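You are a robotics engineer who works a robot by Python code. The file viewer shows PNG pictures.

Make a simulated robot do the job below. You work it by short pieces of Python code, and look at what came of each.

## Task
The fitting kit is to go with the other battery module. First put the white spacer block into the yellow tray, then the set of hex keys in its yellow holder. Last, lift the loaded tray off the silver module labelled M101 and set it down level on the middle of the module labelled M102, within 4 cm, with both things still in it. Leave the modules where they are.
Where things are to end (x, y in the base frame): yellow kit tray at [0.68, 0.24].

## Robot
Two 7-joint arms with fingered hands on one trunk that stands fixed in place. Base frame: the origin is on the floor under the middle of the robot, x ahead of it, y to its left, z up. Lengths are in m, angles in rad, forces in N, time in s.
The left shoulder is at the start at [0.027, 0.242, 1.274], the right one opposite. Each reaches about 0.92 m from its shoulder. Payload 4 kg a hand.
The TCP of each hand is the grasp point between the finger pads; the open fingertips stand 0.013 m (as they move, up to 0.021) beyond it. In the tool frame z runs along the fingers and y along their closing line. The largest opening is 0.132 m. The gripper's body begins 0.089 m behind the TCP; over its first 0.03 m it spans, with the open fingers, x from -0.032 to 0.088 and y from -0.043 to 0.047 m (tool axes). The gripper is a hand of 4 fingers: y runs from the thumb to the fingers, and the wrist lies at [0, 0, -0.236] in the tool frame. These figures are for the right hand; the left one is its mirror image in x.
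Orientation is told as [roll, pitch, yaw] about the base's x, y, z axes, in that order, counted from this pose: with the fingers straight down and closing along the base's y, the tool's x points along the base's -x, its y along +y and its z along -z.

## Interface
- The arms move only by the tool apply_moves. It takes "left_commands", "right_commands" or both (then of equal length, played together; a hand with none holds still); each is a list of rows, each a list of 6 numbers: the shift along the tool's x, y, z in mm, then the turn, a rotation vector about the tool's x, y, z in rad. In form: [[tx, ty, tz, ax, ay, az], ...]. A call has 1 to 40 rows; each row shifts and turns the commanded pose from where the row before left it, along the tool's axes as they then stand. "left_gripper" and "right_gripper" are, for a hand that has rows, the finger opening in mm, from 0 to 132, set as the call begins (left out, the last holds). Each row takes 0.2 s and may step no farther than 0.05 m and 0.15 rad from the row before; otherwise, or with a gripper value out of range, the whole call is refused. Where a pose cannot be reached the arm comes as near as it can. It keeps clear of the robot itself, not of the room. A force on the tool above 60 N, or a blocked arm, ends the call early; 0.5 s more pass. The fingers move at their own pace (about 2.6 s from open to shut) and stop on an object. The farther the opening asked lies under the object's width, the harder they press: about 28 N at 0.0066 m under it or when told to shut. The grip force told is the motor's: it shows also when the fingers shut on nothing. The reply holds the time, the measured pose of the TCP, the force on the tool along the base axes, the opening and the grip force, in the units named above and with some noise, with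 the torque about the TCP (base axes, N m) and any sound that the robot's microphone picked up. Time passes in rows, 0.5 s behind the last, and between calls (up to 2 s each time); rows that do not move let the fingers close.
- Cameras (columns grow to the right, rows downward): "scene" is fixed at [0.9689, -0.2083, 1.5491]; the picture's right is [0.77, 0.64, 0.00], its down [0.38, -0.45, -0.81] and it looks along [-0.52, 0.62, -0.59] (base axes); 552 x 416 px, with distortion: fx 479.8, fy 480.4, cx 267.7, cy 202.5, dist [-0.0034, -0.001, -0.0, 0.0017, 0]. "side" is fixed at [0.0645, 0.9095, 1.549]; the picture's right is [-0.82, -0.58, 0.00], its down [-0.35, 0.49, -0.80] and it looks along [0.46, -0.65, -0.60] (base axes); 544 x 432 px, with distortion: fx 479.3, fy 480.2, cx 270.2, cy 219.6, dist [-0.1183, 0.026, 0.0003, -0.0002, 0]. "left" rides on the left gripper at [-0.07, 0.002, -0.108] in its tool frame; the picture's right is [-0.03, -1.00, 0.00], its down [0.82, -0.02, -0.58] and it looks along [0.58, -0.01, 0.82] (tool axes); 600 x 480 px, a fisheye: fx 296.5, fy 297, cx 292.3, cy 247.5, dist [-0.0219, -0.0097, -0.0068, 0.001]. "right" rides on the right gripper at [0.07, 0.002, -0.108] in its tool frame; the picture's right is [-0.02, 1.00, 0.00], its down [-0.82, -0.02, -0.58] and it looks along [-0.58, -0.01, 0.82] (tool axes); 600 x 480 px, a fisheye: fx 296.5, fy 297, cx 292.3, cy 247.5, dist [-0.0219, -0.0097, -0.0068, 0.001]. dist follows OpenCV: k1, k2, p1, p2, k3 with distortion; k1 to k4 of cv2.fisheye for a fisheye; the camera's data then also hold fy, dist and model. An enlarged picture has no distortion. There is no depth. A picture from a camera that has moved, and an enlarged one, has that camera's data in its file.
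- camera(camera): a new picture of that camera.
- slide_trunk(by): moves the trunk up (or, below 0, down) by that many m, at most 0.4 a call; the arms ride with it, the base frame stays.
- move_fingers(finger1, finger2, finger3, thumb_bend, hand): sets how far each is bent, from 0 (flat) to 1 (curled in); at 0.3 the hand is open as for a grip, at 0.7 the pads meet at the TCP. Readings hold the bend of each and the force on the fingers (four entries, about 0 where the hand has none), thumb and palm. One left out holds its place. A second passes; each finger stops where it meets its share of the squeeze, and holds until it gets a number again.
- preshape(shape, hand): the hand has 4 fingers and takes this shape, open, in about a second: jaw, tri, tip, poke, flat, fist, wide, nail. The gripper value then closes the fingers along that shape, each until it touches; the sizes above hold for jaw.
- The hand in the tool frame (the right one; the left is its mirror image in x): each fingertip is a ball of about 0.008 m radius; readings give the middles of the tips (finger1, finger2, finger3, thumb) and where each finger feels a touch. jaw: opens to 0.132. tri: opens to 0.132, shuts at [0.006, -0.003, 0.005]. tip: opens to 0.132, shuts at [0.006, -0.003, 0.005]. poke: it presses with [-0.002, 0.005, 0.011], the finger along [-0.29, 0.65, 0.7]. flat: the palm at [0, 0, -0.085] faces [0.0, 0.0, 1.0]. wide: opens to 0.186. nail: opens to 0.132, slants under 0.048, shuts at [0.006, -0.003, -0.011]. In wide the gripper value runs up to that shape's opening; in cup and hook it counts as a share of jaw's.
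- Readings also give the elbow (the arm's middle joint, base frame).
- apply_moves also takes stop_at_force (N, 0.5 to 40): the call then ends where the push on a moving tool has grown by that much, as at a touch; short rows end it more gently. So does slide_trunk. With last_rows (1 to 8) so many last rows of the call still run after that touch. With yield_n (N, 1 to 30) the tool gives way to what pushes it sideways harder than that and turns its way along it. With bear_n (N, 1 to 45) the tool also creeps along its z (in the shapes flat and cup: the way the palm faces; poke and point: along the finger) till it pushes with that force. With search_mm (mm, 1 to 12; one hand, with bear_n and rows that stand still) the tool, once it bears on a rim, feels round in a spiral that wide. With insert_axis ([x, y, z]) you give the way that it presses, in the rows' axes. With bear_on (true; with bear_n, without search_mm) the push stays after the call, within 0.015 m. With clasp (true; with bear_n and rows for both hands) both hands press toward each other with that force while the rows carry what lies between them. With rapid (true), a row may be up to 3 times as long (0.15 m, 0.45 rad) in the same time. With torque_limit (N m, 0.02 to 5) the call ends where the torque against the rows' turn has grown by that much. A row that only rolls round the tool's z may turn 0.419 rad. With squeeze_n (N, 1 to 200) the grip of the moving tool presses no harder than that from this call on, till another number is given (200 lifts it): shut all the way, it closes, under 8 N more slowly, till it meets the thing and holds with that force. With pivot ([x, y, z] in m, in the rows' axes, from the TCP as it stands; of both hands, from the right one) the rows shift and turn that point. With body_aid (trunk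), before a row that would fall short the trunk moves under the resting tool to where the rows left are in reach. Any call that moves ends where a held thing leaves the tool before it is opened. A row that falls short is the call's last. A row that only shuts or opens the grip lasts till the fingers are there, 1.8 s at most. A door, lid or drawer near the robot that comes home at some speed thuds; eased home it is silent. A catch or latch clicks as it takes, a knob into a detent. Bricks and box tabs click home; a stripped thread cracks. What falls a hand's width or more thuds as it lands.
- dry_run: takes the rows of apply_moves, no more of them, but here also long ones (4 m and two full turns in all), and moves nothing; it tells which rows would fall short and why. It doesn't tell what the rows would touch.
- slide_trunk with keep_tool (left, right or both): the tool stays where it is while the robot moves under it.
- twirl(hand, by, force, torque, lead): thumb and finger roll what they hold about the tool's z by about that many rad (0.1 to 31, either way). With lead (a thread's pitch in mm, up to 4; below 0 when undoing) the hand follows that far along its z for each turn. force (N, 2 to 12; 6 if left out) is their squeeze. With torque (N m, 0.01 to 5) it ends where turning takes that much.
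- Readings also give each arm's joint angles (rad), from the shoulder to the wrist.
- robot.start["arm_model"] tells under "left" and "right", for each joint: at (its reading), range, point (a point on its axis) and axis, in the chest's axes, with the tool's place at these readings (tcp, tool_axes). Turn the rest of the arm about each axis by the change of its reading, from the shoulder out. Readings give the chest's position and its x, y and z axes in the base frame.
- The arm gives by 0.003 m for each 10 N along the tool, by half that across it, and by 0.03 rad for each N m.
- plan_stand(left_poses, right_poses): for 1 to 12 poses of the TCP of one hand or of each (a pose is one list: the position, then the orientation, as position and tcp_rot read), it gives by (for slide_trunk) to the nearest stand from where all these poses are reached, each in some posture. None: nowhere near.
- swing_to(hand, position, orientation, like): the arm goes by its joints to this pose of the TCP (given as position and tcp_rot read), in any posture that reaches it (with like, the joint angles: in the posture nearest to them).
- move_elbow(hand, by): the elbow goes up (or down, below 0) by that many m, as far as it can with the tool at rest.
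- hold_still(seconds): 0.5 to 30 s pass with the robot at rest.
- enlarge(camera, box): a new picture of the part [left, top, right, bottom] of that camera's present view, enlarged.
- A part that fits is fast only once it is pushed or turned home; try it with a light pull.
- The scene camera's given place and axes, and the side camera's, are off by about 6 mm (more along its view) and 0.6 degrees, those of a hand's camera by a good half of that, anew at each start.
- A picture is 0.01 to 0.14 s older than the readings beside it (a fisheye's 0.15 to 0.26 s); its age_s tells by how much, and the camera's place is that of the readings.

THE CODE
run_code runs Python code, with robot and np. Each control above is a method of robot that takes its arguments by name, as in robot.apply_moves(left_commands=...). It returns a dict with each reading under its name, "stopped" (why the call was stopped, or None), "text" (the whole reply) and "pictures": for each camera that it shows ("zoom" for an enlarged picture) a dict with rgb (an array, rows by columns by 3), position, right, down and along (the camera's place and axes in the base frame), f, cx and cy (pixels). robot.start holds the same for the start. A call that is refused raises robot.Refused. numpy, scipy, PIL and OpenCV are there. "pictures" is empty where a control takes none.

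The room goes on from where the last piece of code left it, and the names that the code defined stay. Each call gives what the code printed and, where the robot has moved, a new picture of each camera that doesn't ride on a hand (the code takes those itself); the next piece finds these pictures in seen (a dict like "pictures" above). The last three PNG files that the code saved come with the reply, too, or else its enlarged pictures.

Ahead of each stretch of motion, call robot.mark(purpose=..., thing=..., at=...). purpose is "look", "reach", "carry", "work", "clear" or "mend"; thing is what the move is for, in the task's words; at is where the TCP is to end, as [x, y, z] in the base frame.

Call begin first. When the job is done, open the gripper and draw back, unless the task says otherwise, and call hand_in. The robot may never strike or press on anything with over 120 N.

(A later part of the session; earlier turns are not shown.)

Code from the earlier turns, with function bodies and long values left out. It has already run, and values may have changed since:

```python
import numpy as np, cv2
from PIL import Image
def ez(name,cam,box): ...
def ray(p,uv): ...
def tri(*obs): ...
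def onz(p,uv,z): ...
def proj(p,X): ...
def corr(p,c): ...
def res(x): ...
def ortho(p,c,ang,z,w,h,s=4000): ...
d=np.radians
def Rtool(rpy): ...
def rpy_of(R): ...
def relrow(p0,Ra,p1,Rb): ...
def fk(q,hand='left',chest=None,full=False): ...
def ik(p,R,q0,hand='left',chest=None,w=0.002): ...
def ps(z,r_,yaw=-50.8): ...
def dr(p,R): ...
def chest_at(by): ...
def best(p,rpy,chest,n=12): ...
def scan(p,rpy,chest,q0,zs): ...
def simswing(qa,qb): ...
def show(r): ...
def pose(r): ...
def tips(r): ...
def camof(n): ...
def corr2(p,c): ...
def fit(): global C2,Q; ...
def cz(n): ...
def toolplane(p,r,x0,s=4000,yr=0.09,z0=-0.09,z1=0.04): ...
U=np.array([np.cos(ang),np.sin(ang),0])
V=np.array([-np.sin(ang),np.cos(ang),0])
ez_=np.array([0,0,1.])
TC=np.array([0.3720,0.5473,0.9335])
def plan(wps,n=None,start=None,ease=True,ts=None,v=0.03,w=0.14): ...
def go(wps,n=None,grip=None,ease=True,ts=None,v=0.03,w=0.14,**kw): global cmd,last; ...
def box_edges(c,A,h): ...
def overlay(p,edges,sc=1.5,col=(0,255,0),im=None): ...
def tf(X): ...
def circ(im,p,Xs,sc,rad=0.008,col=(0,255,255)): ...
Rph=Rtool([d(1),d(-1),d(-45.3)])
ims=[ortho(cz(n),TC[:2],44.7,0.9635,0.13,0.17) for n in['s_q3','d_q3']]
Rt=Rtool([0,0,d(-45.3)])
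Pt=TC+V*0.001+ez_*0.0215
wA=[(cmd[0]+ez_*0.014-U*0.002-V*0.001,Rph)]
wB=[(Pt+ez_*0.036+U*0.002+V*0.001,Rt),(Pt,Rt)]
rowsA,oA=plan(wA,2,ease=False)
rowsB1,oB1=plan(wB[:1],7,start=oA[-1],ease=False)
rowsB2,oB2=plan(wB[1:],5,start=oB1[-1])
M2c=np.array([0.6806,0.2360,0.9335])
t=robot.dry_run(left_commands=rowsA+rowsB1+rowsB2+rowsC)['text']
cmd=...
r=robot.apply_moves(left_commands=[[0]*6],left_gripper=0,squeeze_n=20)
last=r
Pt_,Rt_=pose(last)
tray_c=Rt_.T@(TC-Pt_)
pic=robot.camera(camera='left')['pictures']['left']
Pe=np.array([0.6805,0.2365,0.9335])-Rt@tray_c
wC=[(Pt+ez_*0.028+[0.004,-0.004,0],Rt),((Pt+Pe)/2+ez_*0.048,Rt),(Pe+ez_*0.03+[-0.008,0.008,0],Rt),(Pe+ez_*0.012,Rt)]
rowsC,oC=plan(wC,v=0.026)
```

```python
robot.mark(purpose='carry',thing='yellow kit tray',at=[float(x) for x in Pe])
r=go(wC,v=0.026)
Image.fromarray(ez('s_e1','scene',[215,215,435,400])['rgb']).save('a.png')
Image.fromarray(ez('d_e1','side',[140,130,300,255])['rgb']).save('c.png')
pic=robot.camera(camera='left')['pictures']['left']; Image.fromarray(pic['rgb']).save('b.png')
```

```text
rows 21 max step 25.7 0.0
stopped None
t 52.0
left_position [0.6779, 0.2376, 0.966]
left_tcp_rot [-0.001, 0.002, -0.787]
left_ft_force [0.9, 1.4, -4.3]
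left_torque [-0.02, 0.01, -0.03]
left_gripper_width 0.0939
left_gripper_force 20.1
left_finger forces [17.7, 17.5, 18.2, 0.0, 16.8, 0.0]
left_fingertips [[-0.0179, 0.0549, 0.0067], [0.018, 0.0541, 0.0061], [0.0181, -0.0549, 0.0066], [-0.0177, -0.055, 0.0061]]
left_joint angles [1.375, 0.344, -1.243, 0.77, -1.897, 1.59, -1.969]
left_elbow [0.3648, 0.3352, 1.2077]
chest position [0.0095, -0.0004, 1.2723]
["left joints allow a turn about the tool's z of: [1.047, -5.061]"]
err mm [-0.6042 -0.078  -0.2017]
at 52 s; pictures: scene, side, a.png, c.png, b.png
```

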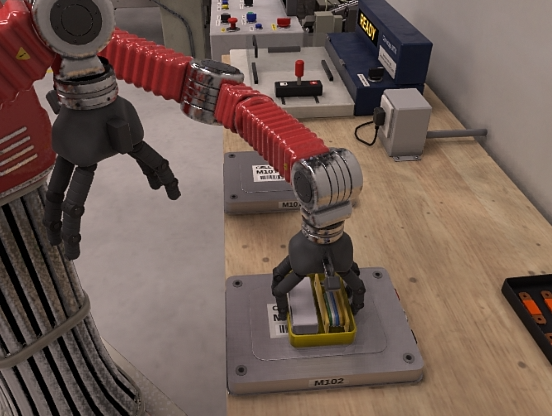

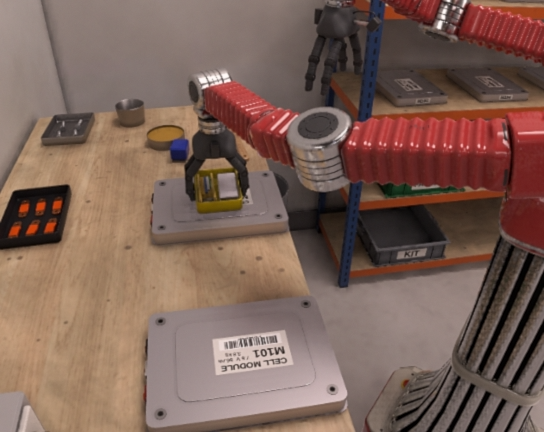

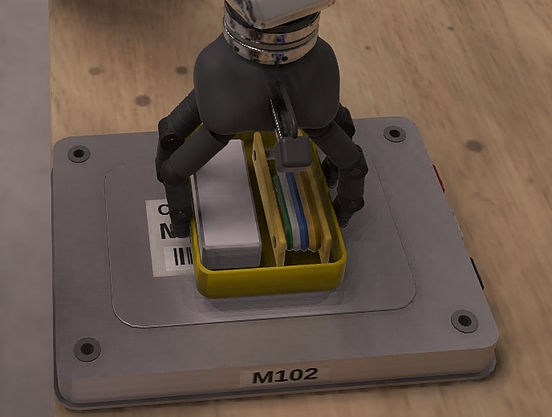

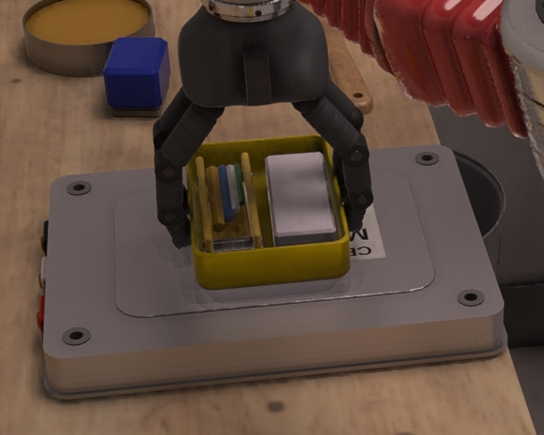

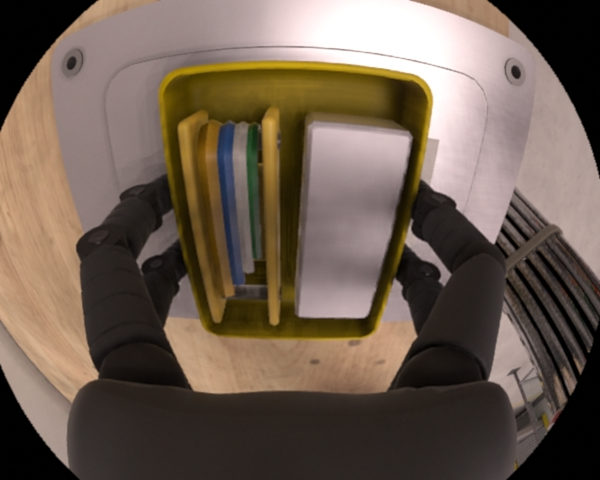

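```python
r=go([(Pe-ez_*0.003,Rt)],5,ease=False,stop_at_force=4)
```

```text
rows 5 max step 3.0 0.0
stopped stopped in row 5 (left hand): the force on the tool changed by as much as was asked; the commanded pose now lies on the row's line, as far along as the tool got
t 53.6
left_position [0.6778, 0.2367, 0.9547]
left_tcp_rot [0.001, 0.001, -0.787]
left_ft_force [-0.1, -0.4, -2.5]
left_torque [-0.03, 0.01, -0.03]
left_gripper_width 0.0939
left_gripper_force 19.5
left_finger forces [18.0, 17.5, 18.5, 0.0, 17.1, 0.1]
left_fingertips [[-0.0179, 0.0549, 0.0067], [0.018, 0.0541, 0.0061], [0.0181, -0.0549, 0.0066], [-0.0177, -0.055, 0.0061]]
left_joint angles [1.361, 0.339, -1.248, 0.759, -1.901, 1.569, -1.976]
left_elbow [0.3641, 0.3287, 1.2015]
chest position [0.0094, -0.0005, 1.2723]
["left joints allow a turn about the tool's z of: [1.047, -5.061]", "stopped in row 5 (left hand): the force on the tool changed by as much as was asked; the commanded pose now lies on the row's line, as far along as the tool got"]
err mm [-0.7042 -0.978   3.4983]
at 54 s; pictures: scene, side
```

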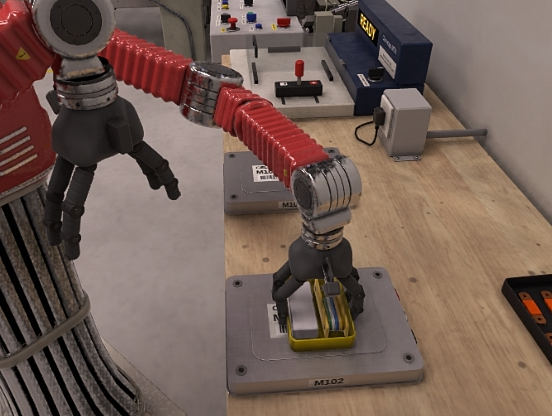

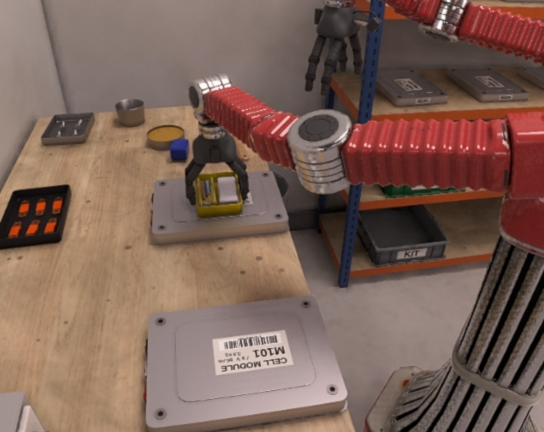

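```python
Pend=np.array([0.585,0.315,1.09])
robot.mark(purpose='clear',thing='yellow kit tray',at=[float(x) for x in Pend])
p0=cmd[0].copy()
rows,out=plan([(p0+ez_*0.045+[-0.002,0.001,0],Rt),(Pend,Rt)],v=0.028)
rows=[[0]*6]*3+rows
print(robot.dry_run(left_commands=rows)['text'])
r=robot.apply_moves(left_commands=rows,left_gripper=132); last=r; show(r)
Image.fromarray(ez('s_f1','scene',[215,240,435,400])['rgb']).save('a.png')
Image.fromarray(ez('d_f1','side',[140,140,300,255])['rgb']).save('b.png')
ims=[ortho(cz(n),(0.6806,0.2351),44.7,0.9635,0.13,0.17) for n in['s_f1','d_f1']]
Image.fromarray(np.hstack(ims)).save('c.png')
sc=robot.camera(camera='scene')['pictures']['scene']; sc=corr2(sc,C2['s']); s0=corr2(robot.start['pictures']['scene'],C2['s'])
```

```text
rows 10 max step 27.4 0.002
every row is in reach
left fingertips at the last pose, as now bent (base frame): [[0.637, 0.341, 1.084], [0.612, 0.367, 1.084], [0.534, 0.291, 1.084], [0.559, 0.265, 1.084]]
stopped None
t 57.9
left_position [0.5863, 0.3177, 1.089]
left_tcp_rot [0.001, 0.003, -0.797]
left_ft_force [0.2, -0.2, 0.4]
left_torque [0.02, 0.01, 0.0]
left_gripper_width 0.1319
left_gripper_force 0.2
left_finger forces [0.1, 0.0, 0.0, 0.0, 0.0, 0.0]
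left_fingertips [[-0.0184, 0.0738, 0.0059], [0.0178, 0.0747, 0.0065], [0.0179, -0.0746, 0.0055], [-0.018, -0.074, 0.0049]]
left_joint angles [1.468, 0.757, -1.196, 1.375, -1.724, 1.831, -1.787]
left_elbow [0.3025, 0.4628, 1.249]
chest position [0.0092, -0.0006, 1.2719]
["left joints allow a turn about the tool's z of: [1.222, -4.712]"]
at 58 s; pictures: scene, side, a.png, b.png, c.png
```

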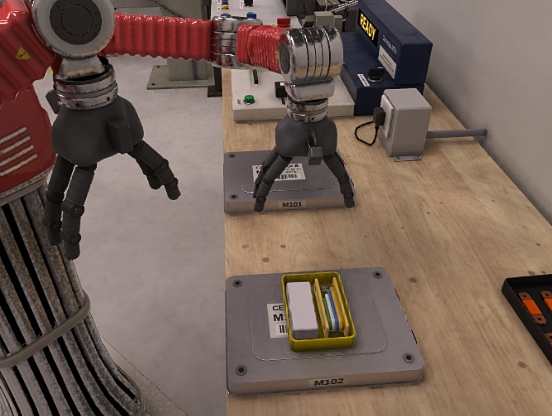

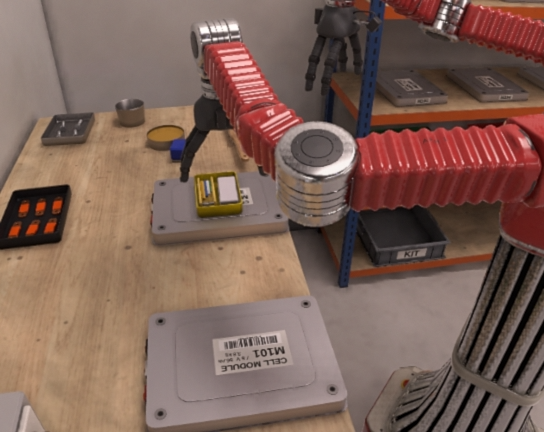

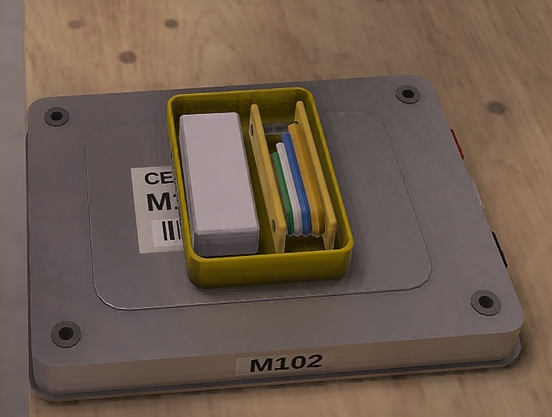

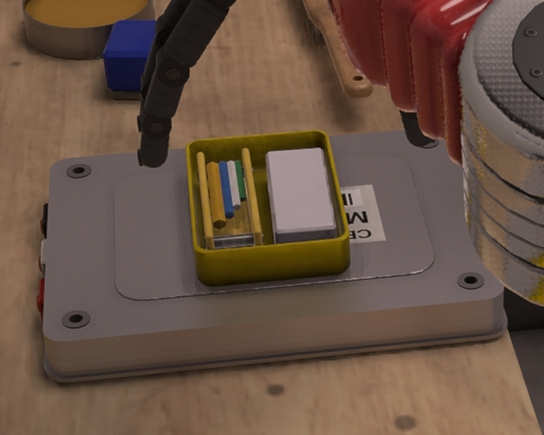

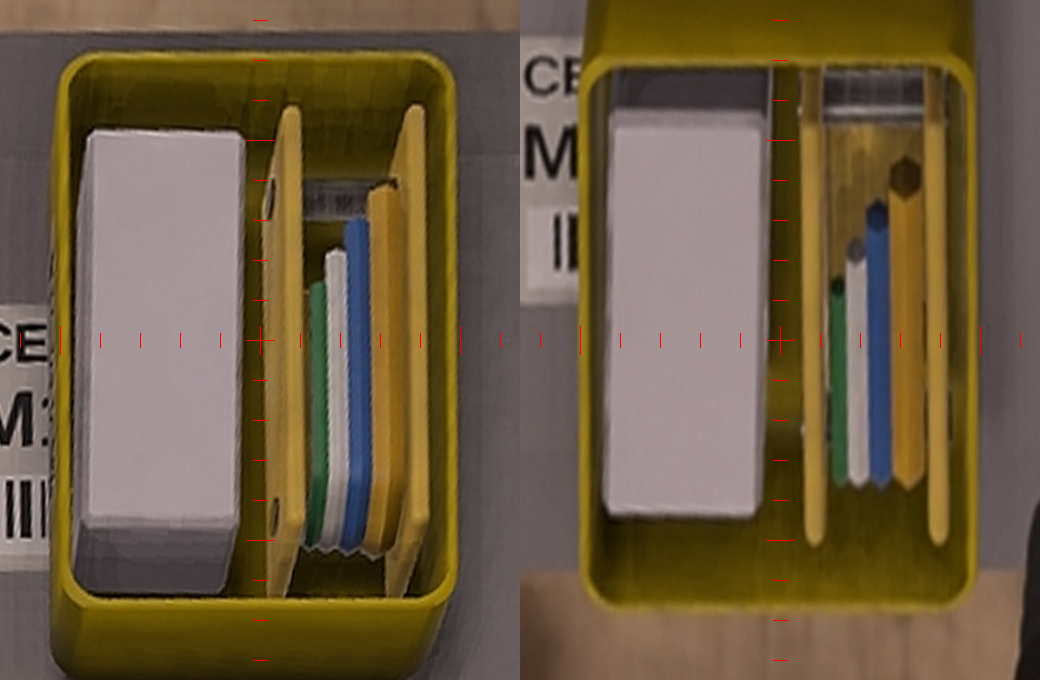

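Request:
hand_in()

```text
Handed in.
```

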